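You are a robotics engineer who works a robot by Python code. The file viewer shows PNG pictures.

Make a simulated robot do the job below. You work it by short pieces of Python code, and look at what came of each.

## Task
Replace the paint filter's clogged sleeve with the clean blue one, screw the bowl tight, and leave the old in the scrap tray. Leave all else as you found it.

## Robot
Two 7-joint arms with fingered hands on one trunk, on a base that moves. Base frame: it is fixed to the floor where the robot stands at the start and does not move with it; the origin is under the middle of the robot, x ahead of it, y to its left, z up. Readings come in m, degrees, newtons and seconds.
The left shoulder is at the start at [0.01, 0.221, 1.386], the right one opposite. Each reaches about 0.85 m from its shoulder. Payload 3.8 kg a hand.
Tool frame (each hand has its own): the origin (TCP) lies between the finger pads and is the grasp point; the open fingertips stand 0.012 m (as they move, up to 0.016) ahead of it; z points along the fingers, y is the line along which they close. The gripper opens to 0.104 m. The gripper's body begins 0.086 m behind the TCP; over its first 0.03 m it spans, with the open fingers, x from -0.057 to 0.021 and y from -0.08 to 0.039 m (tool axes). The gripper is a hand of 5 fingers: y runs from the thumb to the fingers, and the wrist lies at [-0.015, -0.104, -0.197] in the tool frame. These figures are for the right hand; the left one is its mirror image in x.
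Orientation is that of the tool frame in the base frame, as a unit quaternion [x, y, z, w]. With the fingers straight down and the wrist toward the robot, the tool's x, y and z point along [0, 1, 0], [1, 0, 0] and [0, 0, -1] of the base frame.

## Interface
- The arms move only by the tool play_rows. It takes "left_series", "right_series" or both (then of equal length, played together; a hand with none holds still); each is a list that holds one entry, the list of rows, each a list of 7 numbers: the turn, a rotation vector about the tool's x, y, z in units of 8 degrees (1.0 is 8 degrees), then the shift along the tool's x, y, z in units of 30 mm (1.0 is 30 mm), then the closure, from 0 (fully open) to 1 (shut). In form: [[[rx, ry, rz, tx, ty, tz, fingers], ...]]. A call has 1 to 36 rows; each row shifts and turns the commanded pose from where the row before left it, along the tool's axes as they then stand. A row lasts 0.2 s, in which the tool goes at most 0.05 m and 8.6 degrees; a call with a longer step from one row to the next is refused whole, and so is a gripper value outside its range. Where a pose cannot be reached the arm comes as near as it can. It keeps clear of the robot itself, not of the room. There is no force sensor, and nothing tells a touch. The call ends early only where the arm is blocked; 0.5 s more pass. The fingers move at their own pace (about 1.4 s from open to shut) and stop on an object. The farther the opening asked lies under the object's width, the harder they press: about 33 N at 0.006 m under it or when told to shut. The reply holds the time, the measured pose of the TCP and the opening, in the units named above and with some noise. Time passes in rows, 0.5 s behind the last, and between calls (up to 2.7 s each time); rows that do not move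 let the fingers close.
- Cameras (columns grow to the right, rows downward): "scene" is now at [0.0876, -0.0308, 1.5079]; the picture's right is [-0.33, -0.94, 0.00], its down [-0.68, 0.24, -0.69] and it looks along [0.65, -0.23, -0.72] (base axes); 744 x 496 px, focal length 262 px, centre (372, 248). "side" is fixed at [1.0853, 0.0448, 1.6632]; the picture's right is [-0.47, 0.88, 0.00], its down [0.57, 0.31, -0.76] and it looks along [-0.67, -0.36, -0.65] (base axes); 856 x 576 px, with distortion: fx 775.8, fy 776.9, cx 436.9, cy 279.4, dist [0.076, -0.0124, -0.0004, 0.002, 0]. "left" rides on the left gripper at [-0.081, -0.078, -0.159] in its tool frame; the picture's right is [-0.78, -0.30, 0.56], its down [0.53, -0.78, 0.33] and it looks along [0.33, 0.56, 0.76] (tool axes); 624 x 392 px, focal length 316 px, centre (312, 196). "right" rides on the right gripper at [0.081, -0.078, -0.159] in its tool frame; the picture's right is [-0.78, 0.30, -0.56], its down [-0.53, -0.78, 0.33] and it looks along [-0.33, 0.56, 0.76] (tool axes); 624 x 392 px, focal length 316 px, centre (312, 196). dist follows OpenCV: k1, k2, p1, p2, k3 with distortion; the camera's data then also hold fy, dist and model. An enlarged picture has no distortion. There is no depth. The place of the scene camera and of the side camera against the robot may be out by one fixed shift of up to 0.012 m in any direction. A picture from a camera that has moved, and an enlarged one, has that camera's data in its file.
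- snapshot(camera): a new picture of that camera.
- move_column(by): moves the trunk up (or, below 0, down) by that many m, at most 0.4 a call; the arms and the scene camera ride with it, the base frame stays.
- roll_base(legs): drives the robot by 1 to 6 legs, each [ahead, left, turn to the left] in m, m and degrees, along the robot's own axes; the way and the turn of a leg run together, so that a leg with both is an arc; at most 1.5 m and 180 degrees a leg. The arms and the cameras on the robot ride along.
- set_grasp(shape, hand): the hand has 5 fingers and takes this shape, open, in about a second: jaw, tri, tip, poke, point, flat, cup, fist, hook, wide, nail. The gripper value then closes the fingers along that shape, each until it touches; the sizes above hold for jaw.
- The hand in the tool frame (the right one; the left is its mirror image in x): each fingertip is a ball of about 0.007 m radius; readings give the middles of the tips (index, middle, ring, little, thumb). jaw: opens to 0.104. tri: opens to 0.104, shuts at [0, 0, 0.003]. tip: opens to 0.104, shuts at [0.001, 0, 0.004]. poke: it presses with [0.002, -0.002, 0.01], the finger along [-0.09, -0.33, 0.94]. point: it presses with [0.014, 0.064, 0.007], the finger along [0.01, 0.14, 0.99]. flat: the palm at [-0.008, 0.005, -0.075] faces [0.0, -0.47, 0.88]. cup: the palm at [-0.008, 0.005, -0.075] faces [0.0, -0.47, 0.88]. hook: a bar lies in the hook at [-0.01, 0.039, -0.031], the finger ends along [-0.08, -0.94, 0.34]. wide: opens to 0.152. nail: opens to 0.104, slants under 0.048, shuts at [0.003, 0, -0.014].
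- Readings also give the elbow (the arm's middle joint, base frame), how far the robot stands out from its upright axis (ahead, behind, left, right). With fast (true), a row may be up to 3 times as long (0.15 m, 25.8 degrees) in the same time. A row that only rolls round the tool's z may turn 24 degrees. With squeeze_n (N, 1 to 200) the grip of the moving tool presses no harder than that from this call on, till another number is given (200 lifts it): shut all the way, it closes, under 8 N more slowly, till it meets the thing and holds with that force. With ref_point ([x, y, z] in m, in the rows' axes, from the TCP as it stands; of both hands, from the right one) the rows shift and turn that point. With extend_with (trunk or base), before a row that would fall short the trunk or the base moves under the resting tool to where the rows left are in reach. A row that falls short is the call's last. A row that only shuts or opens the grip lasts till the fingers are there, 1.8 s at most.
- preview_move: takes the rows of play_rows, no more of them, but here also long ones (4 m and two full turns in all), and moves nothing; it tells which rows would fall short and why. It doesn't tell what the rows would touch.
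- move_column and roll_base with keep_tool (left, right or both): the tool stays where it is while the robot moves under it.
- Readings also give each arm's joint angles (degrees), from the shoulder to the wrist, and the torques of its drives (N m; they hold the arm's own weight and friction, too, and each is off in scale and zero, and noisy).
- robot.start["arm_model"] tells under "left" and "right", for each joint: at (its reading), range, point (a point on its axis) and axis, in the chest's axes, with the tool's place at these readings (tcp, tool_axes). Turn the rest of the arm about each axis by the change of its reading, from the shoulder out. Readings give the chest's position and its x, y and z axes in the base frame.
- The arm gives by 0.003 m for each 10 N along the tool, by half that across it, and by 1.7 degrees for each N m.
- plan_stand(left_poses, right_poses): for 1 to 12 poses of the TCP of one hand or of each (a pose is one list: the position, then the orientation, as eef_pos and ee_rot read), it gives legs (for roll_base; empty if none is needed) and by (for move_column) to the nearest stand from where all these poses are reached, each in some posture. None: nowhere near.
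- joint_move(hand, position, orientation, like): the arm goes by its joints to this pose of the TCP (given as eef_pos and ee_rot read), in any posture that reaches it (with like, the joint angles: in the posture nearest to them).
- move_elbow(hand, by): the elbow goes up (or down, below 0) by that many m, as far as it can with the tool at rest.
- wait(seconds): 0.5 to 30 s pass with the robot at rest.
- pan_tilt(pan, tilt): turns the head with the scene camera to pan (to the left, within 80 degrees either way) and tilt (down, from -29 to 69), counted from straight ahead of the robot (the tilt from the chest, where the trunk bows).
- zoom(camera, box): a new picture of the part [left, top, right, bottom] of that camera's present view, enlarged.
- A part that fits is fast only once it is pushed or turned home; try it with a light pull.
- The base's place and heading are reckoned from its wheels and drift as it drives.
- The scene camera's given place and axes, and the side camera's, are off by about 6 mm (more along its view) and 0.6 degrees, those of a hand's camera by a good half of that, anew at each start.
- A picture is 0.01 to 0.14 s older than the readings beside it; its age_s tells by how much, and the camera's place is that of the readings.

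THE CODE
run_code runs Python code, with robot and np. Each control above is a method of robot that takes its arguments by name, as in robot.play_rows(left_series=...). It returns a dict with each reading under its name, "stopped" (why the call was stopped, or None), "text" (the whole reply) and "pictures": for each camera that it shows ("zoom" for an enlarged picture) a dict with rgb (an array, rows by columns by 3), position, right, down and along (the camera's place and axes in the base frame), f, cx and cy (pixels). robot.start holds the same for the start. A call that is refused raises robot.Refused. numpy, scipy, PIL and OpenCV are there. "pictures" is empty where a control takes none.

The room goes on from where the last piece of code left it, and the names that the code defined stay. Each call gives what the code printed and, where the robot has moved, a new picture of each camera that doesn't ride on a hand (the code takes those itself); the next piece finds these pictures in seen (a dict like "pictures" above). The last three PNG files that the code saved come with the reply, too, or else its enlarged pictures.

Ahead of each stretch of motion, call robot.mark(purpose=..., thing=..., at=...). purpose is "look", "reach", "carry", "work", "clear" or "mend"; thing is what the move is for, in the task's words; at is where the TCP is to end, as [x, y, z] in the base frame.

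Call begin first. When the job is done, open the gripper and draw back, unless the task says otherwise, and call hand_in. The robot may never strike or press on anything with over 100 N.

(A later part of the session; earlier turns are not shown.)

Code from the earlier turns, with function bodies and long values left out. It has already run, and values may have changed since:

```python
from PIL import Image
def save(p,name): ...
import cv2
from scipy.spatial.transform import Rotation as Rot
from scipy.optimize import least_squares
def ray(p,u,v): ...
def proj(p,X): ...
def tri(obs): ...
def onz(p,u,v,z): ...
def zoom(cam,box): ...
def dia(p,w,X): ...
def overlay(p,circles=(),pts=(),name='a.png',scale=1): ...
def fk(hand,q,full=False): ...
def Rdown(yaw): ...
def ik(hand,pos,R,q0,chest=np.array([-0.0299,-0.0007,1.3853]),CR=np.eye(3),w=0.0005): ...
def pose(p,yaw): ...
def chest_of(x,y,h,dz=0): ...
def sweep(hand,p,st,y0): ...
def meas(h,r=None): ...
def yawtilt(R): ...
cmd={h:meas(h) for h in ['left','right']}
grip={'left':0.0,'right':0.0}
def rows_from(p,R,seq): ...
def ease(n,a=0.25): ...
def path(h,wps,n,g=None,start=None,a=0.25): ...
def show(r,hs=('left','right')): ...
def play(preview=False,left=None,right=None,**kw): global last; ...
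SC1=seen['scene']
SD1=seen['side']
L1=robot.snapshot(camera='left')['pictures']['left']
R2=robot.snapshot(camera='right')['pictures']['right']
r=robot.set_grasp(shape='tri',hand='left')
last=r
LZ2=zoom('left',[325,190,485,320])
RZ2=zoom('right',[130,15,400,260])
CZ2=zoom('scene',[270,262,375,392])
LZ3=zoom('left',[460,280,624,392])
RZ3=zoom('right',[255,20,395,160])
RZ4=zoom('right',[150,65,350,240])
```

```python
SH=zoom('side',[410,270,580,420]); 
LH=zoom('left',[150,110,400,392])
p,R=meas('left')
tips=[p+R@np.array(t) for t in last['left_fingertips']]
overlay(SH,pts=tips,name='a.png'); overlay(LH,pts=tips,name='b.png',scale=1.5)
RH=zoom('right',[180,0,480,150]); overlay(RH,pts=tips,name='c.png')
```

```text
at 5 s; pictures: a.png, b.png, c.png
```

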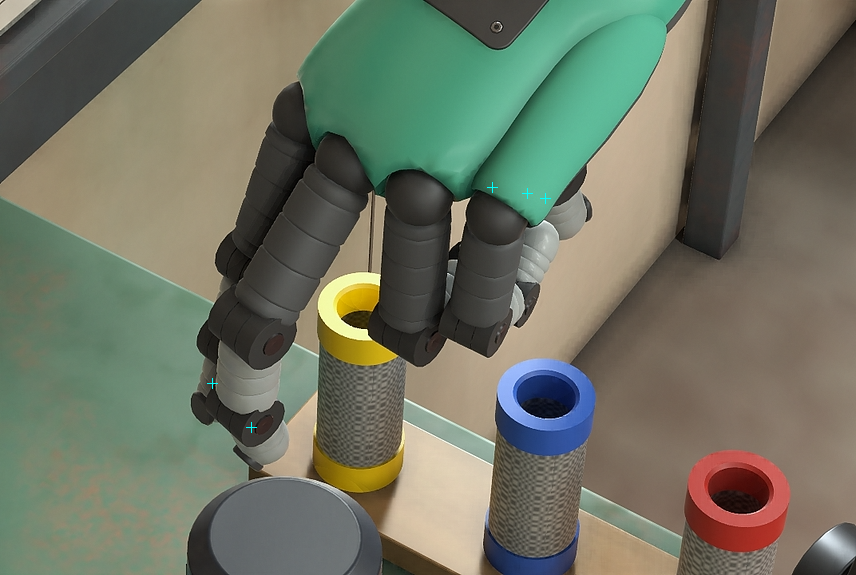

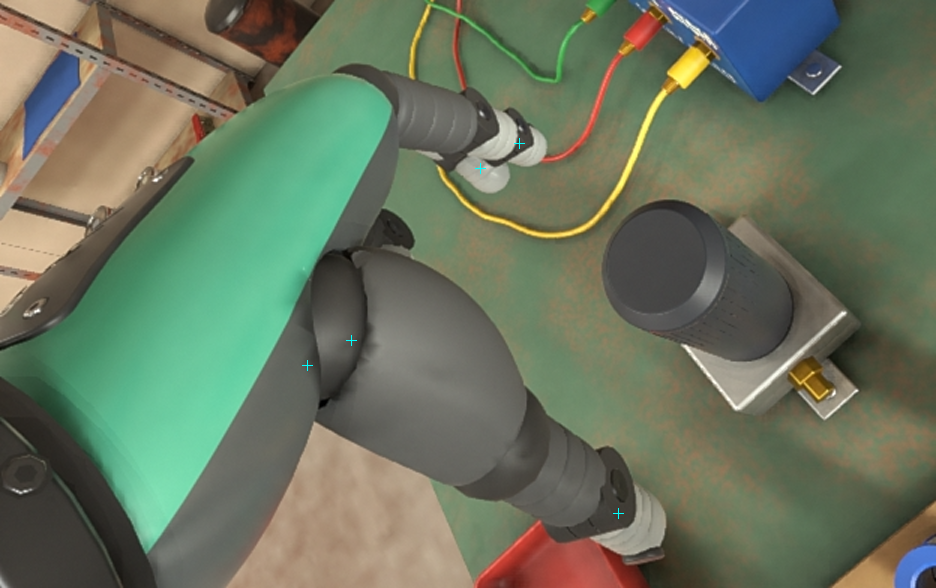

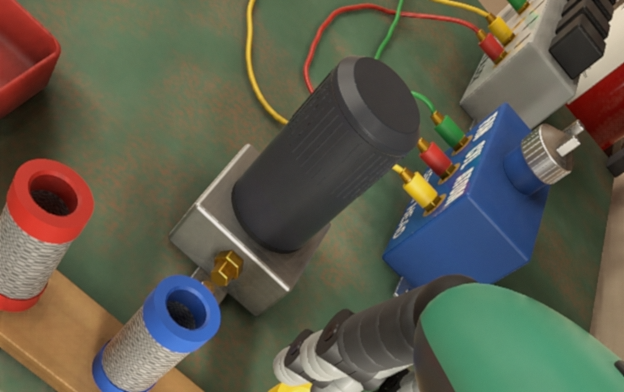

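```python
V={} # name:(picture,camera,epoch)
for n,c,e in [('S1','side',2),('S2','side',2),('S3','side',2),('C1','scene',0),('C2','scene',0),('C3','scene',0),('LZ0','left',0),('LZ1','left',0),('RZ0','right',0),
              ('LZ2','left',1),('LZ3','left',1),('RZ3','right',1),('RZ4','right',1),('CZ2','scene',1)]:
    V[n]=(globals()[n],c,e)
BB={'bowl':{'S2':(343,38,496,157),'C2':(300,48,415,124),'LZ0':(408,10,573,120),'LZ2':(121,61,266,214),'RZ3':(382,21,470,123)},
 'blue':{'S3':(336,66,533,210),'C3':(285,110,424,228),'RZ0':(296,107,366,164),'RZ4':(322,152,392,220),'CZ2':(349,261,405,309),'LZ3':(118,320,None,None)},
 'red':{'LZ1':(331,113,490,221),'RZ4':(170,26,255,98),'S1':(568,178,638,229),'CZ2':(234,325,296,378),'C1':(317,301,363,335)},
 'yellow':{'LZ3':(381,103,598,282),'RZ0':(418,210,479,265),'S1':(314,56,379,100),'C3':(577,56,717,170)}}
PT={'b1':{'S1':(616,369),'C1':(303,355),'LZ1':(261,182),'RZ4':(143,86),'CZ2':(228,399)},
 'b2':{'S1':(662,303),'C1':(312,414),'LZ1':(343,328),'RZ0':(93,113),'RZ4':(68,147),'CZ2':(259,468)},
 'b3':{'S1':(268,189),'LZ3':(450,31),'RZ0':(456,313)},
 't1':{'C2':(361,432),'C3':(272,101),'LZ0':(521,379),'LZ2':(435,364),'CZ2':(337,250)},
 't2':{'C2':(415,424),'C3':(355,88),'LZ0':(580,355),'LZ2':(484,324),'CZ2':(366,233),'LZ3':(56,62)}}
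CAMS=['side','scene','left','right']
def corr(p,cam,x,epoch=1):
    i=CAMS.index(cam)*6; Rm=np.array([p['right'],p['down'],p['along']]).T
    U,_,Vt=np.linalg.svd(Rm); Rm=U@Vt
    pos=p['position']+Rm@x[i:i+3]; Rm=Rm@Rot.from_rotvec(x[i+3:i+6]).as_matrix()
    if epoch==0:
        Z=Rot.from_euler('z',x[26]).as_matrix(); c=np.array([0.1,0,0]); pos=Z@(pos-c)+c+np.r_[x[24:26],0]; Rm=Z@Rm
    q=dict(p); q.update(position=pos,right=Rm[:,0],down=Rm[:,1],along=Rm[:,2]); return q
TT=np.linspace(0,2*np.pi,181); UC=np.stack([np.cos(TT),np.sin(TT),0*TT],-1)
init={'bowl':[0.579,-0.2,0.998],'blue':[0.44,-0.174,0.94],'red':[0.448,-0.104,0.94],'yellow':[0.431,-0.244,0.94],'b1':[0.474,-0.077,0.861],'b2':[0.425,-0.071,0.861],'b3':[0.447,-0.278,0.861],'t1':[0.52,-0.18,0.853],'t2':[0.52,-0.2,0.853]}
EXTRA=[]
def solve(verbose=True):
    names=list(init); x0=np.r_[np.zeros(27),0.022,0.0165,np.array([init[n] for n in names]).ravel()]
    sig=np.r_[[.009]*3,[.007]*3,[.008]*3,[.007]*3,[.0025]*3,[.004]*3,[.0025]*3,[.004]*3,.003,.003,.006]
    def f(x,dbg=False):
        X={n:x[29+3*i:32+3*i] for i,n in enumerate(names)}; res=[x[:27]/sig]
        cams={n:corr(p,c,x,e) for n,(p,c,e) in V.items()}
        for k,o in BB.items():
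            rad=x[27] if k=='bowl' else (x[28] if k in('blue','red','yellow','old') else RAD[k])
            for n,b in o.items():
                u=proj(cams[n],X[k]+rad*UC); m=np.r_[u.min(0),u.max(0)]; s=cams[n]['f']/np.dot(X[k]-cams[n]['position'],cams[n]['along'])
                e=np.array([(m[j]-b[j])/s for j in range(4) if b[j] is not None]); res.append(e/0.0006)
                if dbg: print(k,n,np.round(e*1000,1))
        for k,o in PT.items():
            for n,b in o.items():
                s=cams[n]['f']/np.dot(X[k]-cams[n]['position'],cams[n]['along']); e=(proj(cams[n],X[k])[0]-b)/s; res.append(e/0.0008)
                if dbg: print(k,n,np.round(e*1000,1))
        res.append(np.array([X['blue'][2]-X['red'][2],X['blue'][2]-X['yellow'][2],X['b1'][2]-X['b2'][2],X['b1'][2]-X['b3'][2]])/0.0003)
        for g in EXTRA: res.append(np.atleast_1d(g(X,x)))
        return np.concatenate(res)
    s=least_squares(f,x0,loss='soft_l1',x_scale=0.001)
    if verbose: f(s.x,True)
    cov=np.linalg.inv(s.jac.T@s.jac); sd=np.sqrt(np.diag(cov))
    for i,c in enumerate(CAMS): print(c,np.round(s.x[i*6:i*6+3]*1000,1),np.round(np.degrees(s.x[i*6+3:i*6+6]),2))
    print('odo',np.round(s.x[24:26]*1000,1),np.degrees(s.x[26]),'radii',s.x[27:29])
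    X={n:s.x[29+3*i:32+3*i] for i,n in enumerate(names)}
    for i,n in enumerate(names): print(n,np.round(X[n],4),np.round(sd[29+3*i:32+3*i]*1000,1))
    return s.x,X
RAD={}
CX,X=solve()
```

```text
bowl S2 [-0.2 -0.1  0.4  0.1]
bowl C2 [-0.  -1.  -0.1  0.5]
bowl LZ0 [ 0.2 -0.3 -0.6 -0.5]
bowl LZ2 [ 1.   0.5  0.1 -0.1]
bowl RZ3 [-0.2 -0.1  0.1  0.2]
blue S3 [ 0.2 -0.  -0.3 -0.3]
blue C3 [ 0.1 -0.1  0.  -0.4]
blue RZ0 [-0.1 -0.2 -0.3  0.1]
blue RZ4 [-0.2 -0.7 -0.1  0.5]
blue CZ2 [ 0.6 -1.6 -0.1  0.5]
blue LZ3 [-0.2  0. ]
red LZ1 [ 0.4 -0.9 -0.1  3.4]
red RZ4 [ 0.4 -0.2  0.2  0.3]
red S1 [-0.  -0.3 -0.6  0.1]
red CZ2 [ 0.3 -1.  -1.9  1.2]
red C1 [-0.2 -0.2 -0.7  3.1]
yellow LZ3 [-0.1  0.7 -1.4 -0. ]
yellow RZ0 [ 0.5 -0.  -0.5  0.4]
yellow S1 [ 0.3 -0.2 -0.2  0.7]
yellow C3 [ 1.2  0.1  0.5 -0. ]
b1 S1 [0.4 0.6]
b1 C1 [-1.1  1.1]
b1 LZ1 [ 1.  -0.6]
b1 RZ4 [-0.3 -0.1]
b1 CZ2 [ 0.6 -0.9]
b2 S1 [ 0.2 -0. ]
b2 C1 [-1.1 -0.1]
b2 LZ1 [ 0.6 -0.6]
b2 RZ0 [-0.2 -0.3]
b2 RZ4 [ 0.4 -0.1]
b2 CZ2 [0.7 0.5]
b3 S1 [-0.2 -0.2]
b3 LZ3 [-0.4  1.2]
b3 RZ0 [0.7 0.1]
t1 C2 [-0.3  0.7]
t1 C3 [-0.3  0.2]
t1 LZ0 [ 0.2 -0.5]
t1 LZ2 [-0.2  0.2]
t1 CZ2 [ 0.3 -0.6]
t2 C2 [-0.4  0.3]
t2 C3 [-0.1 -0.1]
t2 LZ0 [-0.1 -0. ]
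t2 LZ2 [-0.3  0.3]
t2 CZ2 [ 1.2 -0.4]
t2 LZ3 [ 0.1 -0. ]
side [-1.2  0.7 -0.3] [ 0.04 -0.14 -0.14]
scene [ 5.2 -4.1 17.6] [ 0.39 -0.03 -0.27]
left [-1.6  0.5  0.5] [ 0.15  0.07 -0.1 ]
right [ 0.6  4.1 -0.7] [-0.03 -0.05  0.07]
odo [-2.1  0. ] 0.22489578122449996 radii [0.02196787 0.01573166]
bowl [ 0.5829 -0.2035  1.0021] [2.7 1.9 2.1]
blue [ 0.4449 -0.178   0.9445] [2.3 1.7 2.2]
red [ 0.4527 -0.1085  0.9445] [2.4 1.8 2.2]
yellow [ 0.4368 -0.2476  0.9446] [2.3 1.8 2.2]
b1 [ 0.4796 -0.0816  0.8676] [2.5 1.9 2.5]
b2 [ 0.4313 -0.0762  0.8675] [2.4 1.8 2.5]
b3 [ 0.458  -0.2795  0.8675] [2.5 1.9 2.5]
t1 [ 0.5259 -0.1854  0.8577] [2.8 1.9 3. ]
t2 [ 0.5227 -0.208   0.8582] [2.8 1.9 2.9]
at 5 s; pictures: none, as the robot has not moved
```

```python
p,R=meas('left')
SHc=corr(SH,'side',CX); LHc=corr(LH,'left',CX)
for nm,o in {'ringPIP':[(SHc,405,338),(LHc,390/1.5,232/1.5)],'midtip':[(SHc,266,442),(LHc,491/1.5,175/1.5)],'thumbtip':[(SHc,566,214),(LHc,640/1.5,530/1.5)]}.items():
    Xp,e=tri(o); print(nm,np.round(R.T@(Xp-p),4),e)
cmd['left']=meas('left'); cmd['right']=meas('right'); print(cmd['left'][0],yawtilt(cmd['left'][1]))
B=np.array([0.583,-0.2035])
for y in (-120,-130):
    s=path('left',[([*B,1.04],y+20),([*B,0.986],y)],20)
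    play(True,left=s)
```

```text
ringPIP [ 0.0304  0.0324 -0.0277] [0.0018, 0.0018]
midtip [0.0105 0.0591 0.0093] [0.0002, 0.0002]
thumbtip [ 0.0008 -0.0622  0.0086] [0.0, 0.0]
[ 0.5558 -0.1828  1.0871] (-21.35, [0.0, 0.0])
every row is in reach
left fingertips at the last pose, as now bent (base frame): [[0.547, -0.25, 0.982], [0.561, -0.259, 0.981], [0.609, -0.209, 1.036], [0.619, -0.213, 1.041], [0.613, -0.153, 0.983]]
every row is in reach
left fingertips at the last pose, as now bent (base frame): [[0.539, -0.243, 0.981], [0.552, -0.254, 0.98], [0.607, -0.214, 1.035], [0.617, -0.219, 1.04], [0.621, -0.158, 0.982]]
at 5 s; pictures: scene, side
```

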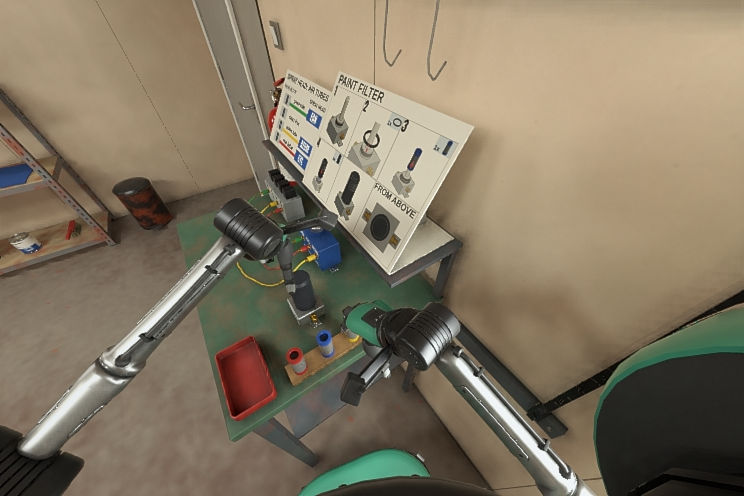

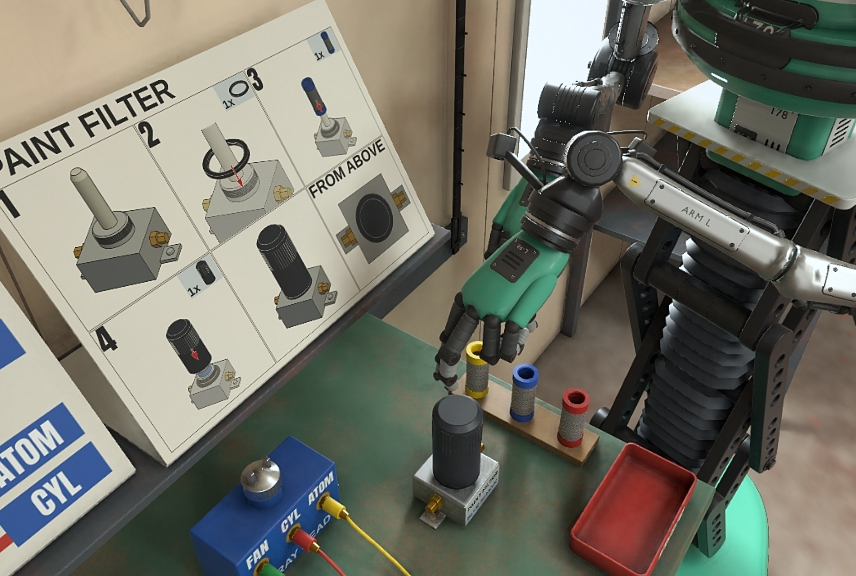

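```python
ZG=0.985
robot.mark(purpose='reach',thing='filter bowl',at=[*map(float,B),ZG])
s=path('left',[([*B,1.035],-95,0.1),([*B,ZG],-125,0.2)],18,a=0.2)
print(max(np.linalg.norm(x[:3])*8 for x in np.array(rows_from(*cmd['left'],s))))
r=play(left=s); print(r['left_fingertips'], r['left_joint torques'], [l for l in r['text'].split('\n') if 'allow' in l])
L4=robot.snapshot(camera='left')['pictures']['left']
overlay(corr(L4,'left',CX),circles=[(X['bowl'],0.022),(X['blue'],0.016),(X['red'],0.016),(X['yellow'],0.016)],name='a.png',scale=1.5)
LZ4=zoom('left',[230,140,450,330]); save(LZ4,'b.png')
SZ=zoom('side',[390,340,560,520]); save(SZ,'c.png')
```

```text
6.7305194805195
t 9.4 stopped None
left [ 0.5822 -0.2058  0.9834] (-125.38, [0.11, -0.03]) err mm [-0.8 -2.3 -1.6] deg [-0.03 -0.11 -0.38] w 0.0831 q [55.9, 5.7, -52.6, 42.2, 80.8, -76.9, -82.6]
[[-0.0079, 0.0486, 0.0034], [0.0083, 0.0484, 0.0035], [0.025, -0.0064, -0.0553], [0.0357, -0.0079, -0.0622], [0.0005, -0.0476, 0.0026]] [16.37, 1.56, 4.72, 5.88, 0.44, -0.05, -0.05] ["left joints allow a turn about the tool's z of: [10.0, -180.0]"]
at 9 s; pictures: scene, side, a.png, b.png, c.png
```

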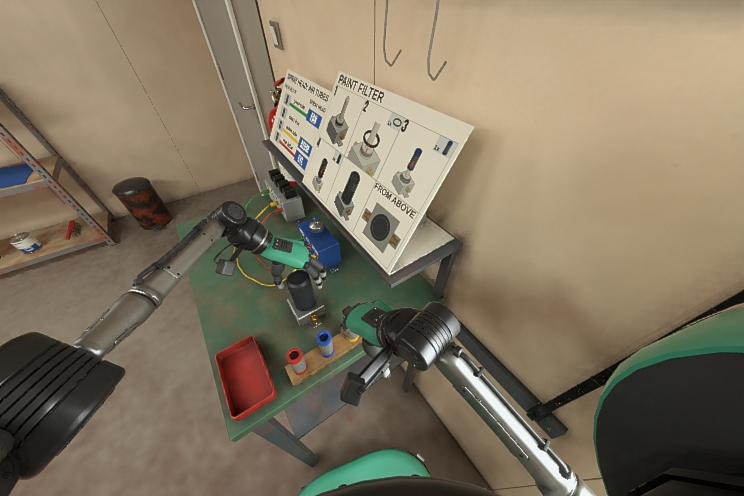

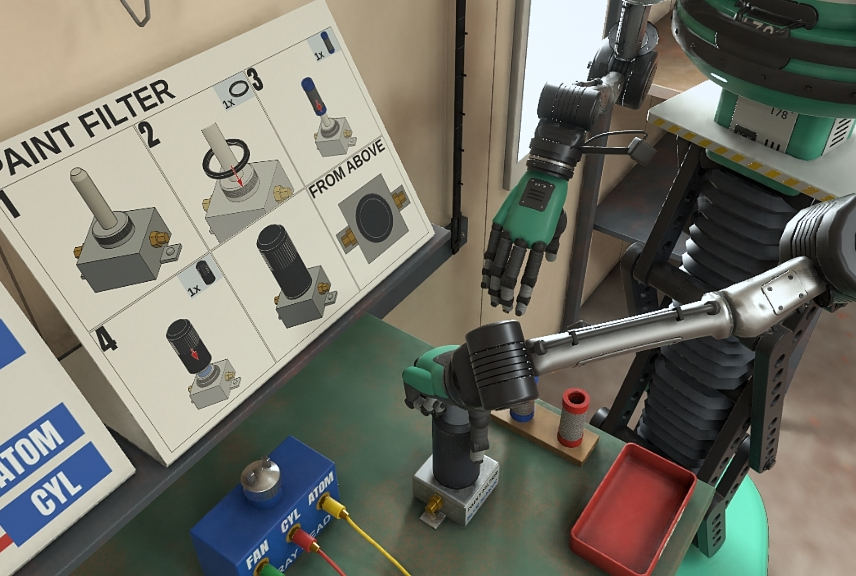

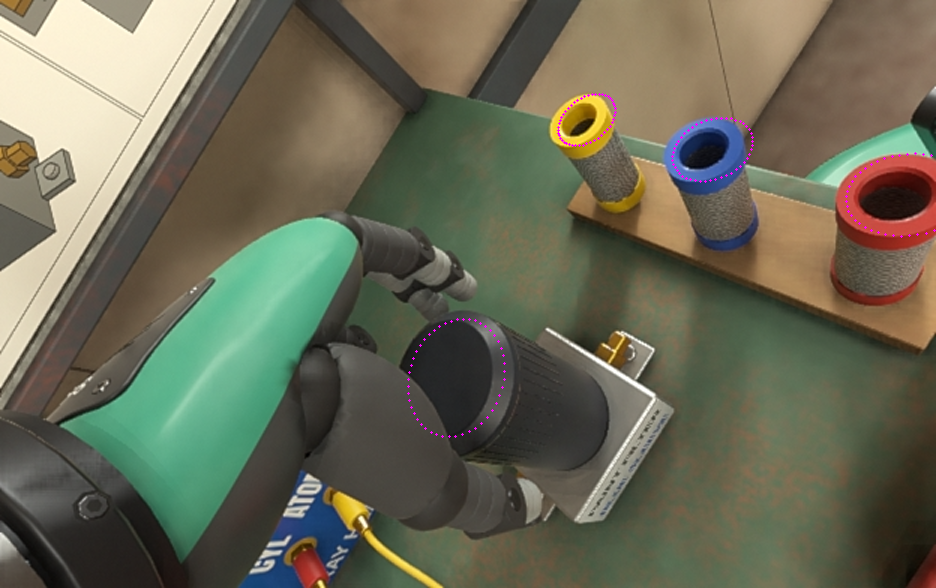

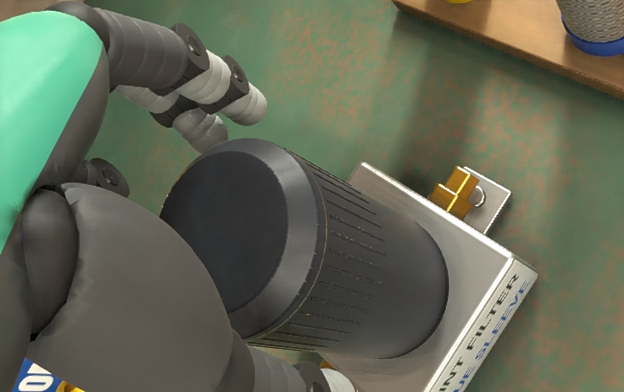

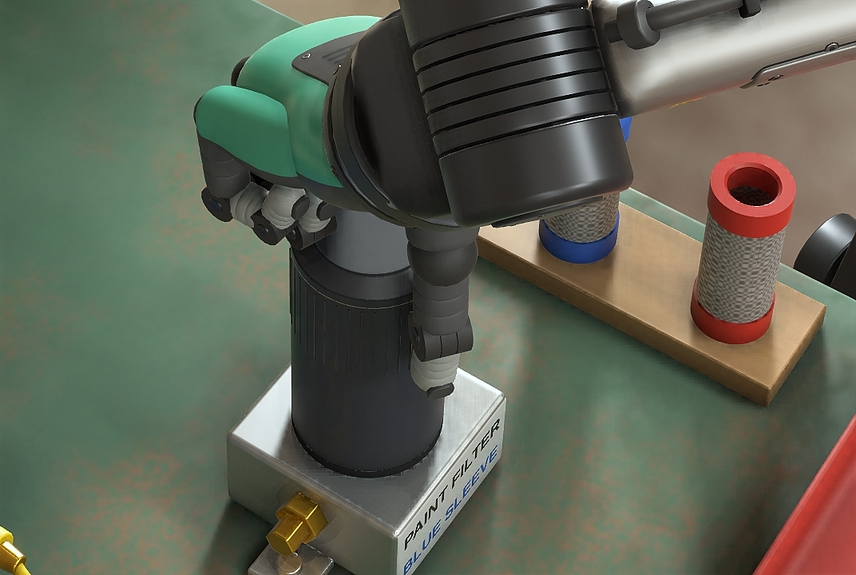

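```python
import re, ast
for i in range(4):
    s=robot.snapshot(camera='left'); print(np.round(s['pictures']['left']['position'],4), s.get('left_eef_pos'))
def true_cmd(h):
    out=[]
    p,R=cmd[h]
    for k in range(10):
        d=np.array([1,1,1])*(k-4.5)*1e-4
        t=robot.preview_move(**{h+'_series':[[[0,0,0,*map(float,R.T@d/0.03),grip[h]]]]})['text']
        l=[x for x in t.split('\n') if 'fingertips at the last' in x][0]
        out.append(np.array(ast.literal_eval(l.split('frame): ')[1]))-d)
    W=np.mean(out,0); T=np.array(last[h+'_fingertips'])
    rot,_=Rot.align_vectors(W-W.mean(0),T-T.mean(0)); Rr=rot.as_matrix(); pp=W.mean(0)-Rr@T.mean(0)
    return pp,Rr,np.round((W-(pp+T@Rr.T))*1000,1)
pp,Rr,res=true_cmd('left'); print(pp,yawtilt(Rr),res)
LZ5=zoom('left',[355,50,624,210]); save(LZ5,'a.png')
LZ6=zoom('left',[300,190,470,360]); save(LZ6,'b.png')
```

```text
[ 0.5608 -0.0942  1.1432] None
[ 0.5608 -0.0942  1.1432] None
[ 0.5608 -0.0942  1.1432] None
[ 0.5608 -0.0942  1.1432] None
[ 0.58290877 -0.20354839  0.9834207 ] (-124.62, [-0.11, 0.04]) [[-0.6  0.1 -0.3]
 [-0.  -0.7 -0.1]
 [ 0.3  0.4  0.1]
 [ 0.1 -0.2  0.3]
 [ 0.2  0.5  0. ]]
at 9 s; pictures: scene, side, a.png, b.png
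```

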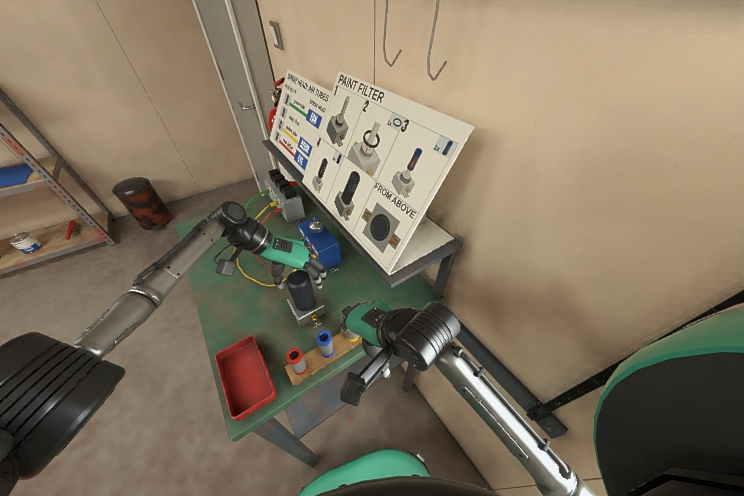

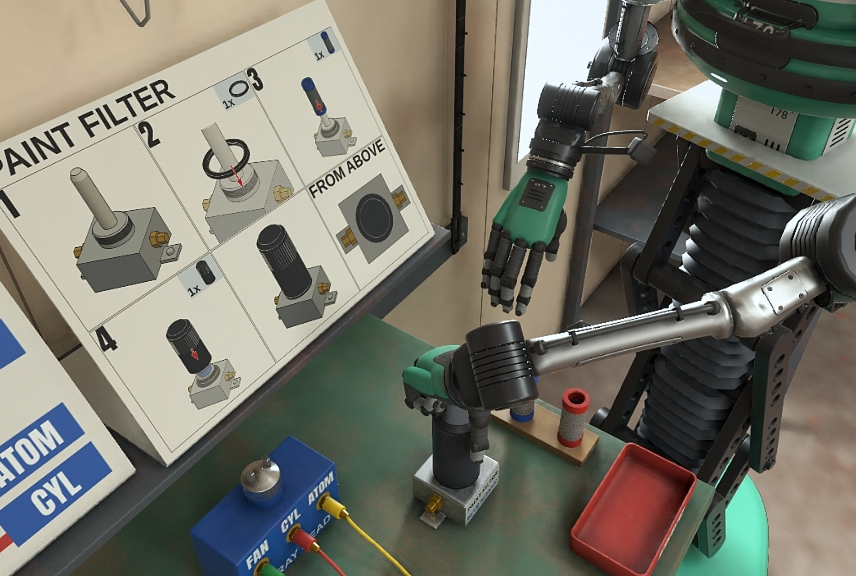

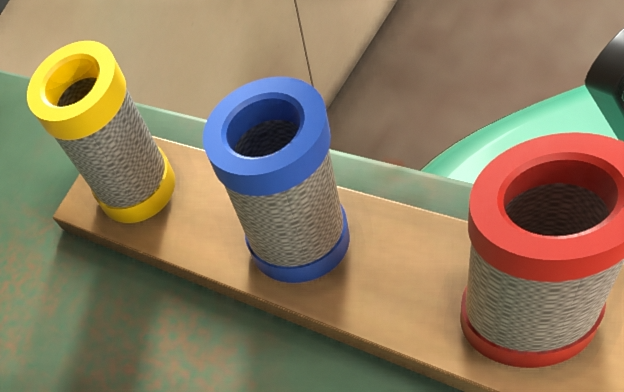

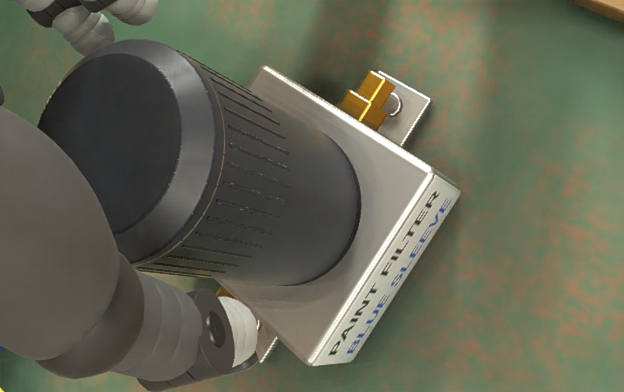

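```python
cmd['left']=(np.array([0.5829,-0.2035,0.9834]),cmd['left'][1])
for n in ['LZ4','LZ5','LZ6']: V[n]=(globals()[n],'left',1)
BB['bowl']['LZ6']=(None,54,181,None); BB['bowl']['LZ4']=(None,151,288,None)
BB['blue']['LZ5']=(205,77,326,175); BB['yellow']['LZ5']=(27,41,118,121); BB['red']['LZ5']=(470,133,None,260)
BB['red']['LZ1']=(331,113,490,None); BB['red']['C1']=(317,301,363,None)
PT['b3']['LZ5']=(54,215); PT['t1']['LZ6']=(431,98); PT['t1']['LZ4']=(511,192); PT['t2']['LZ6']=(381,70)
def solve(verbose=True):
    names=list(init)
    keys=sorted({(c,tuple(np.round(p['position'],5))) for p,c,e in V.values() if c in('left','right')})
    nX=29+3*len(names)
    x0=np.r_[np.zeros(27),0.022,0.0165,np.array([init[n] for n in names]).ravel(),np.zeros(6*len(keys))]
    sig=np.r_[[.009]*3,[.007]*3,[.009]*3,[.007]*3,[.0025]*3,[.004]*3,[.0025]*3,[.004]*3,.003,.003,.006]
    def f(x,dbg=False):
        X={n:x[29+3*i:32+3*i] for i,n in enumerate(names)}; res=[x[:27]/sig,x[nX:]/np.tile([.0007]*3+[.002]*3,len(keys))]
        cams={}
        for n,(p,c,e) in V.items():
            y=x[:27].copy()
            if c in('left','right'):
                j=keys.index((c,tuple(np.round(p['position'],5)))); i=CAMS.index(c)*6; y[i:i+6]+=x[nX+6*j:nX+6*j+6]
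            cams[n]=corr(p,c,y,e)
        for k,o in BB.items():
            rad=x[27] if k=='bowl' else (x[28] if k in('blue','red','yellow','old') else RAD[k])
            for n,b in o.items():
                u=proj(cams[n],X[k]+rad*UC); m=np.r_[u.min(0),u.max(0)]; s=cams[n]['f']/np.dot(X[k]-cams[n]['position'],cams[n]['along'])
                e=np.array([(m[j]-b[j])/s for j in range(4) if b[j] is not None]); res.append(e/0.0005)
                if dbg and abs(e).max()>0.0009: print(k,n,np.round(e*1000,1))
        for k,o in PT.items():
            for n,b in o.items():
                s=cams[n]['f']/np.dot(X[k]-cams[n]['position'],cams[n]['along']); e=(proj(cams[n],X[k])[0]-b)/s; res.append(e/0.0007)
                if dbg and abs(e).max()>0.0009: print(k,n,np.round(e*1000,1))
        res.append(np.array([X['blue'][2]-X['red'][2],X['blue'][2]-X['yellow'][2],X['b1'][2]-X['b2'][2],X['b1'][2]-X['b3'][2]])/0.0003)
        for g in EXTRA: res.append(np.atleast_1d(g(X,x)))
        return np.concatenate(res)
    s=least_squares(f,x0,loss='soft_l1',x_scale=0.001)
    if verbose: f(s.x,True)
    cov=np.linalg.inv(s.jac.T@s.jac); sd=np.sqrt(np.diag(cov))
    for i,c in enumerate(CAMS): print(c,np.round(s.x[i*6:i*6+3]*1000,1),np.round(np.degrees(s.x[i*6+3:i*6+6]),2))
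    print('odo',np.round(s.x[24:26]*1000,1),np.degrees(s.x[26]),'radii',s.x[27:29])
    X={n:s.x[29+3*i:32+3*i] for i,n in enumerate(names)}
    for i,n in enumerate(names): print(n,np.round(X[n],4),np.round(sd[29+3*i:32+3*i]*1000,1))
    return s.x,X
CX,X=solve()
```

```text
bowl C2 [ 0.1 -0.2 -0.2  1.1]
blue CZ2 [ 0.2 -1.3 -0.4  0.9]
red CZ2 [ 0.2 -0.6 -1.8  1.7]
yellow S1 [ 0.1 -0.  -0.   1.1]
b1 C1 [-0.5  1. ]
b1 CZ2 [ 0.5 -0.9]
side [-2.3 -2.2  4.5] [-0.03 -0.11 -0.07]
scene [ 5.6 -4.6 17.2] [ 0.56  0.07 -0.15]
left [-0.4 -2.   1.3] [0.02 0.17 0.04]
right [ 1.8  3.7 -0.4] [0.03 0.11 0.15]
odo [-2.4  0.2] 0.22816810731165876 radii [0.02181651 0.01578507]
bowl [ 0.5823 -0.2051  1.0046] [0.9 0.8 2.4]
blue [ 0.4451 -0.1795  0.9469] [0.9 0.8 2.5]
red [ 0.4528 -0.1103  0.9469] [0.9 0.8 2.5]
yellow [ 0.4373 -0.2486  0.947 ] [0.9 0.9 2.5]
b1 [ 0.48   -0.0839  0.8708] [1.1 1.  2.7]
b2 [ 0.4319 -0.0784  0.8707] [1.1 1.  2.7]
b3 [ 0.4581 -0.2803  0.8708] [1.  1.1 2.8]
t1 [ 0.5249 -0.1868  0.8632] [0.9 0.9 2.9]
t2 [ 0.5219 -0.2091  0.8633] [1.  0.9 2.9]
at 9 s; pictures: none, as the robot has not moved
```

```python
B=np.array([0.5823,-0.205]); ZG=0.986
SB0=zoom('side',[415,440,505,510])
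robot.mark(purpose='reach',thing='filter bowl',at=[*map(float,B),ZG])
r=play(left=[([*B,ZG],Rdown(-125),0.36),([*B,ZG],Rdown(-125),1.0)]); print(r['left_fingertips'], r['left_joint torques'])
LZ7=zoom('left',[230,140,450,390]); save(LZ7,'a.png'); save(SB0,'b.png')
```

```text
t 11.5 stopped None
left [ 0.5823 -0.2065  0.9859] (-125.28, [0.25, 0.04]) err mm [ 0.  -1.5 -0.1] deg [ 0.04 -0.25 -0.28] w 0.0456 q [56.1, 5.6, -52.6, 42.4, 80.7, -77.0, -82.3]
[[-0.0092, 0.0287, 0.004], [0.0096, 0.0285, 0.0043], [0.0252, -0.0067, -0.0585], [0.0355, -0.0076, -0.0644], [0.0003, -0.0346, 0.0029]] [16.95, 1.43, 5.04, 6.1, 0.48, -0.07, -0.09]
at 12 s; pictures: scene, side, a.png, b.png
```

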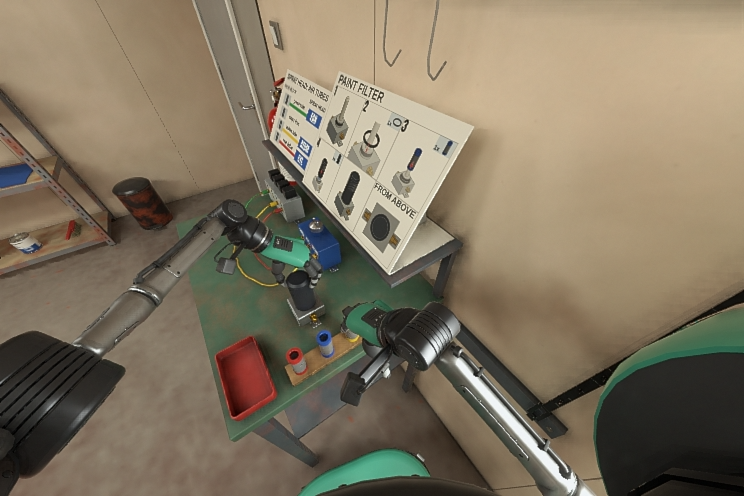

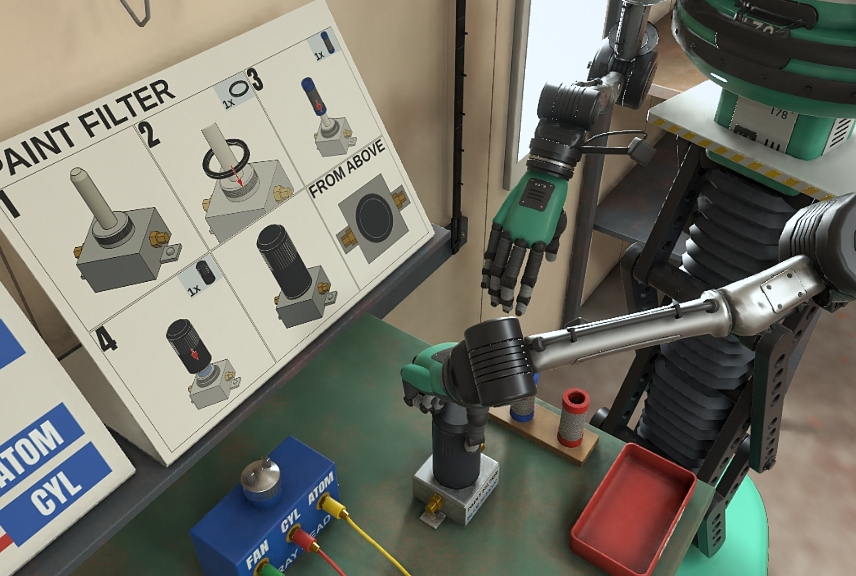

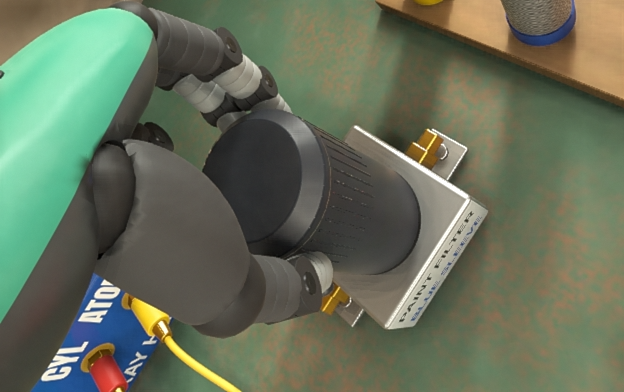

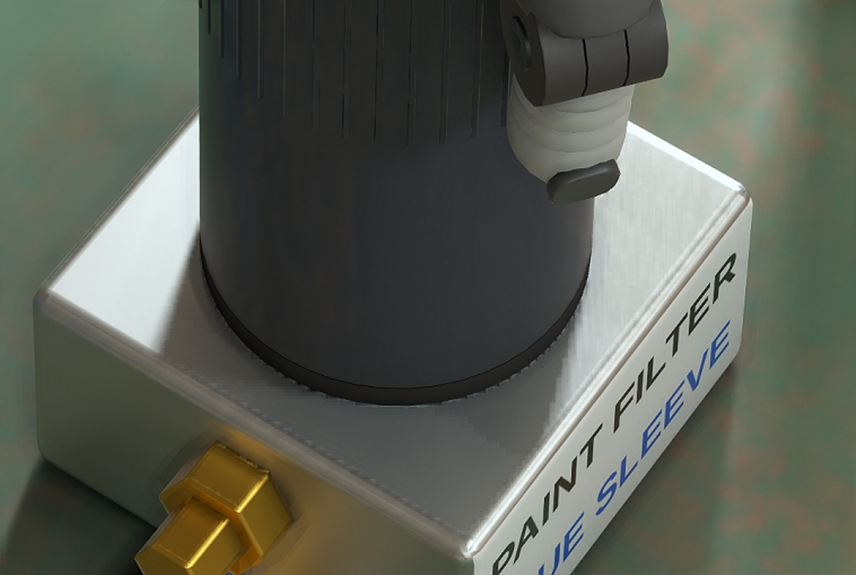

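```python
B=np.array([0.583,-0.2047])
def stroke(y0,y1,z0,z1,g,peak=14,soft=(3,6,10),tail=(10,5)):
    sg=np.sign(y1-y0); tot=abs(y1-y0); rest=tot-sum(soft)-sum(tail); n=int(np.ceil(rest/peak))
    d=np.cumsum(list(soft)+[rest/n]*n+list(tail))
    return [(np.r_[B,z0+(z1-z0)*a/tot],Rdown(y0+sg*a),g) for a in d]
s=stroke(-125,45,ZG,ZG+0.0015,1.0)
play(True,left=s)
robot.mark(purpose='work',thing='filter bowl (unscrew)',at=[*map(float,B),ZG+0.0015])
try:
    r=play(left=s); print(r['left_fingertips'], r['left_joint torques'])
    SB1=zoom('side',[415,440,505,510]); save(SB1,'a.png')
    LZ8=zoom('left',[230,140,450,390]); save(LZ8,'b.png')
except robot.Refused as e: print('refused',e)
```

```text
every row is in reach
left fingertips at the last pose, as now bent (base frame): [[0.609, -0.191, 0.984], [0.597, -0.179, 0.984], [0.56, -0.192, 1.046], [0.552, -0.185, 1.052], [0.558, -0.229, 0.985]]
t 14.9 stopped None
left [ 0.585  -0.203   0.9874] (44.82, [0.24, 0.27]) err mm [ 2.   1.7 -0.1] deg [ 0.27 -0.24 -0.18] w 0.0378 q [51.6, -9.9, -60.7, 49.0, 5.1, -103.4, 112.6]
[[-0.009, 0.027, 0.004], [0.0103, 0.0282, 0.004], [0.026, -0.0044, -0.0659], [0.0371, -0.0047, -0.0696], [0.0, -0.0336, 0.0028]] [13.29, -5.61, 4.18, 6.6, 0.26, -0.12, -0.04]
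at 15 s; pictures: scene, side, a.png, b.png
```

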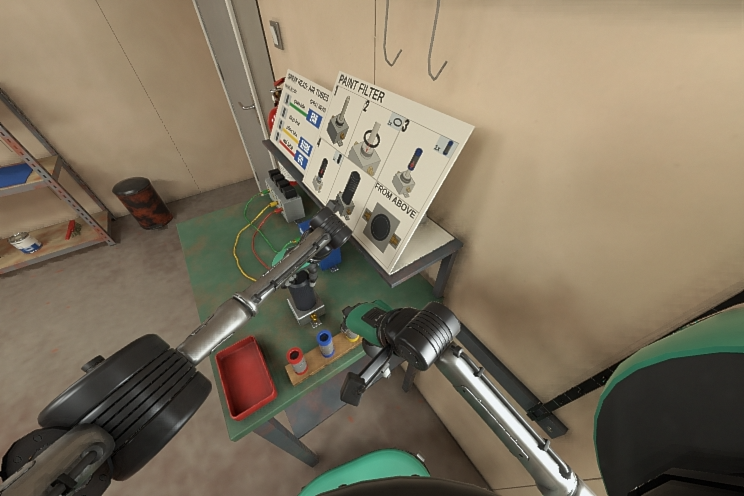

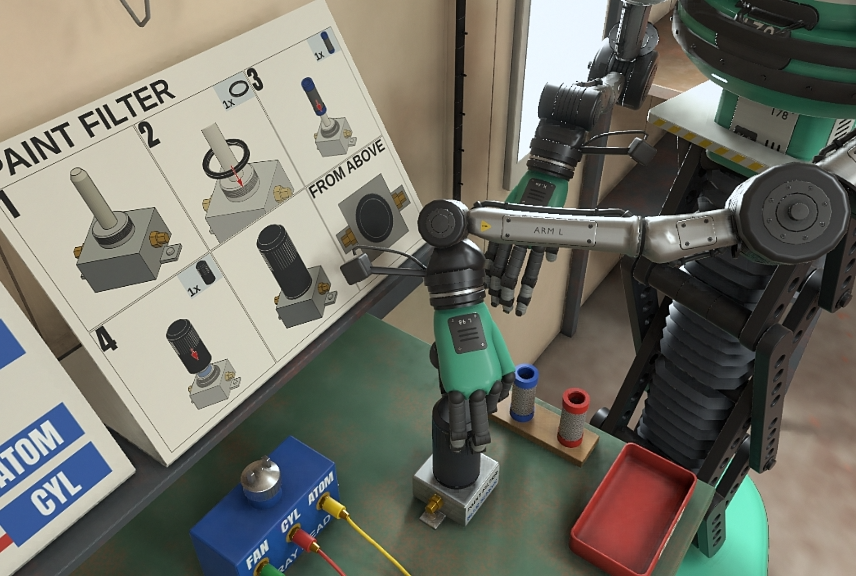

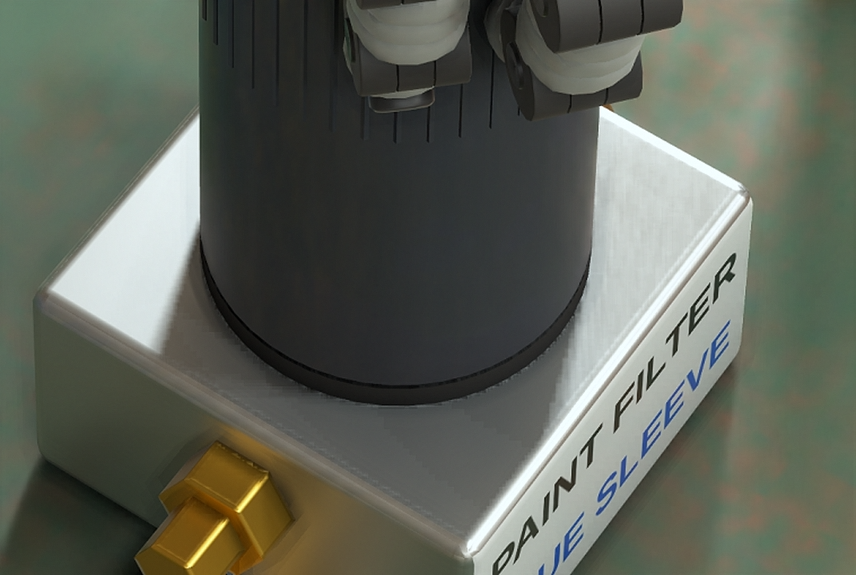

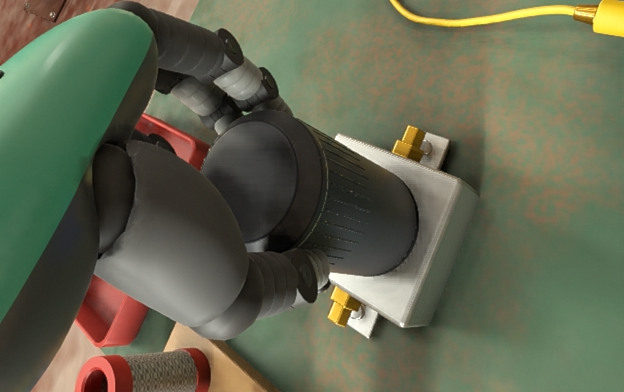

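```python
B=np.array([0.5835,-0.2046]); OFF=0.002
def gp(y,z): 
    R=Rdown(y); return np.r_[B,z]+OFF*R[:,1],R
def stroke(y0,y1,z0,z1,g,peak=14,soft=(4,9),tail=(10,5)):
    sg=np.sign(y1-y0); tot=abs(y1-y0); rest=tot-sum(soft)-sum(tail); n=int(np.ceil(rest/peak))
    d=np.cumsum(list(soft)+[rest/n]*n+list(tail))
    return [(*gp(y0+sg*a,z0+(z1-z0)*a/tot),g) for a in d]
def rim(p):
    g=np.asarray(p['rgb']).astype(float).mean(2)[:,385:415].mean(1)
    d=np.diff(g); return g
def rimplot(ps,name='c.png'):
    ims=[np.asarray(p['rgb']).astype(np.uint8)[300:430,330:470] for p in ps]
    im=np.hstack(ims).astype(float); im=np.clip((im/255)**0.6*255*1.2,0,255).astype(np.uint8)
    Image.fromarray(cv2.resize(im,None,fx=2,fy=2,interpolation=cv2.INTER_CUBIC)).save(name)
for p_ in (SB0,SB1): print(np.round(rim(p_)[378:410]).astype(int))
z1=ZG+0.0014
s=[(*cmd['left'],0.26)]+stroke(45,-125,ZG+0.0015,z1,0.26,peak=20,soft=(6,14),tail=(14,6))
s+=[(*gp(-125,z1),0.36),(*gp(-125,z1),1.0)]+stroke(-125,45,z1,z1+0.0034,1.0)
print(len(s))
robot.mark(purpose='work',thing='filter bowl (unscrew)',at=[*map(float,s[-1][0])])
try:
    r=play(left=s); print(r['left_fingertips'], r['left_joint torques'])
    SB2=zoom('side',[415,440,505,510]); save(SB2,'a.png'); rimplot([SB0,SB1,SB2])
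    print(np.round(rim(SB2)[368:410]).astype(int))
except robot.Refused as e: print('refused',e)
```

```text
[43 42 43 42 42 42 42 41 45 29 19 30 31 30 30 30 30 29 29 28 27 27 26 25
 25 25 10 48 92 73 66 73]
[44 44 44 44 46 46 42 21 13 13 20 33 32 31 31 30 31 29 29 29 28 27 26 25
 25 25 12 45 84 67 63 73]
29
t 23.8 stopped None
left [ 0.5853 -0.2008  0.9896] (45.08, [0.45, 0.19]) err mm [ 0.4  2.4 -1.2] deg [ 0.19 -0.45  0.08] w 0.0362 q [58.4, -6.3, -74.8, 50.4, 21.9, -102.5, 119.5]
[[-0.01, 0.0272, 0.0044], [0.0105, 0.0274, 0.004], [0.0248, -0.0034, -0.0658], [0.037, -0.0069, -0.0707], [0.0017, -0.0339, 0.0022]] [17.8, -2.2, 5.87, 5.79, -1.12, -0.36, 0.05]
[ 45  44  44  44  44  44  44  44  44  44  44  43  46  39  16  16  19  20
  21  20  26  32  31  31  31  30  30  29  29  28  27  27  26  25  25  26
   9  51 100  79  72  78]
at 24 s; pictures: scene, side, a.png, c.png
```

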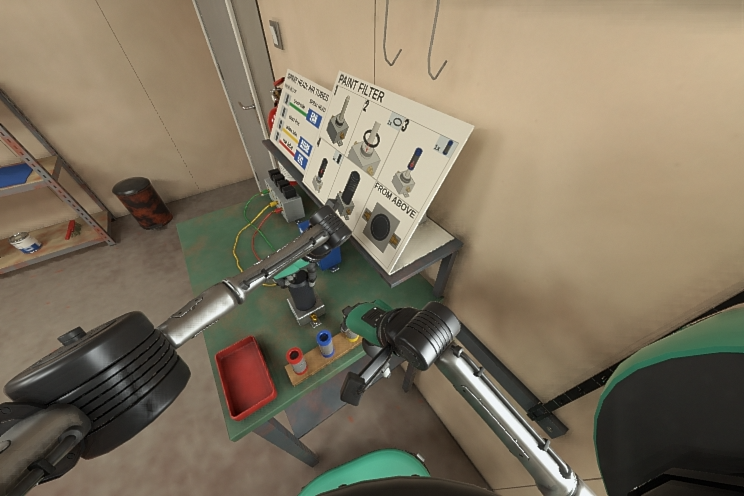

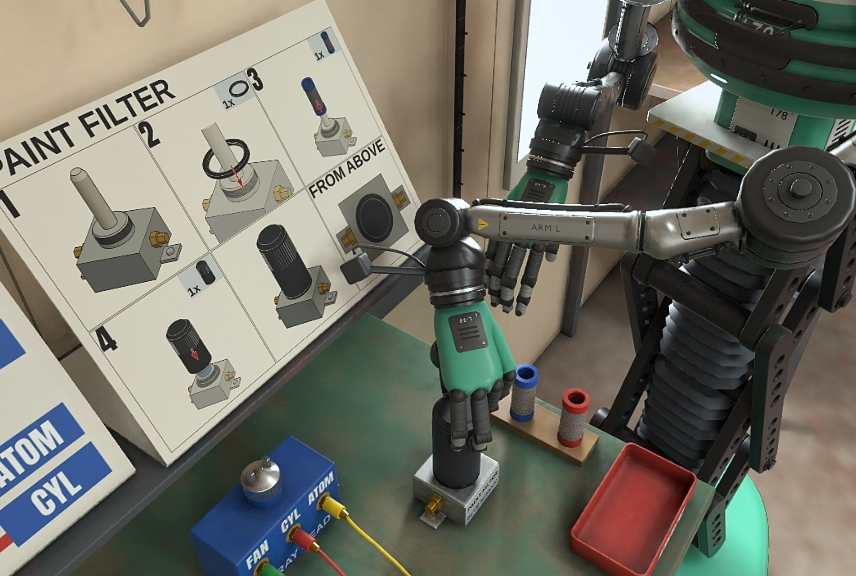

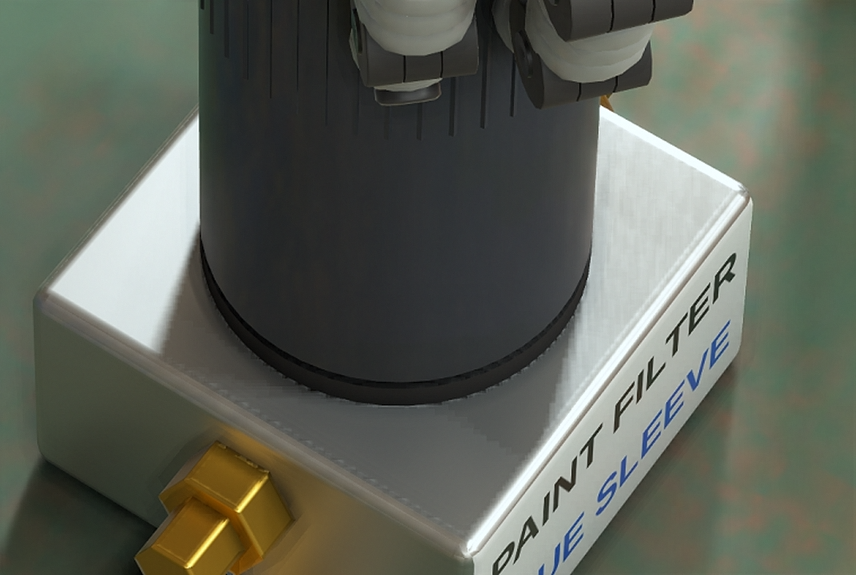

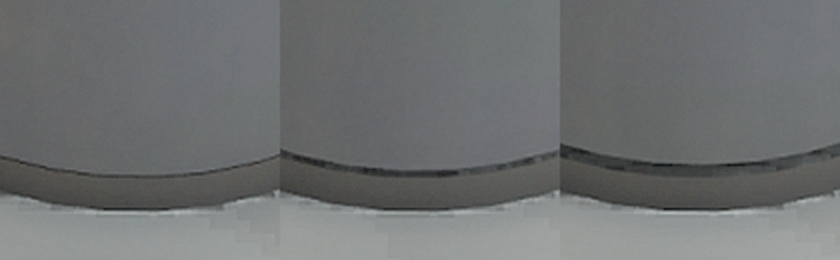

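```python
SBc=corr(SB0,'side',CX); d=np.array([1.0853,0.0448])-B; d/=np.linalg.norm(d)
PXMM=(proj(SBc,np.r_[B+0.028*d,0.900])-proj(SBc,np.r_[B+0.028*d,0.901]))[0,1]; print('px/mm',PXMM)
def edge(p,lo=340,hi=392):
    g=rim(p); ref=np.median(g[lo-8:lo])
    for v in range(lo,hi):
        if g[v]<ref-10: return v-1+(g[v-1]-(ref-10))/(g[v-1]-g[v])
print([round(edge(p_),1) for p_ in (SB0,SB1,SB2)])
def regrip_stroke(ya,yb,z,dz):
    s=[(*cmd['left'],0.26)]+stroke(yb,ya,cmd['left'][0][2],z,0.26,peak=20,soft=(6,14),tail=(14,6))
    return s+[(*gp(ya,z),0.36),(*gp(ya,z),1.0)]+stroke(ya,yb,z,z+dz,1.0)
z2=ZG+0.0022
s=regrip_stroke(-125,45,z2,0.0034)
robot.mark(purpose='work',thing='filter bowl (unscrew)',at=[*map(float,s[-1][0])])
r=play(left=s); print(r['left_fingertips'], r['left_joint torques'])
SB3=zoom('side',[415,440,505,510]); save(SB3,'a.png'); rimplot([SB1,SB2,SB3]); print(edge(SB3),(edge(SB0)-edge(SB3))/PXMM)
```

```text
px/mm 4.249374813867689
[np.float64(386.5), np.float64(384.3), np.float64(381.2)]
t 32.6 stopped None
left [ 0.5831 -0.2016  0.9906] (44.97, [0.17, -0.19]) err mm [-1.8  1.6 -1. ] deg [-0.19 -0.17 -0.03] w 0.0372 q [64.0, -5.0, -85.8, 50.9, 35.1, -99.9, 124.3]
[[-0.0084, 0.027, 0.0038], [0.0084, 0.0271, 0.0038], [0.0241, -0.0045, -0.0658], [0.0366, -0.0064, -0.0697], [0.0001, -0.0343, 0.0034]] [18.02, -1.44, 5.73, 3.43, -1.32, -0.19, 0.03]
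378.42290748898677 1.9076495292133875
at 33 s; pictures: scene, side, a.png, c.png
```

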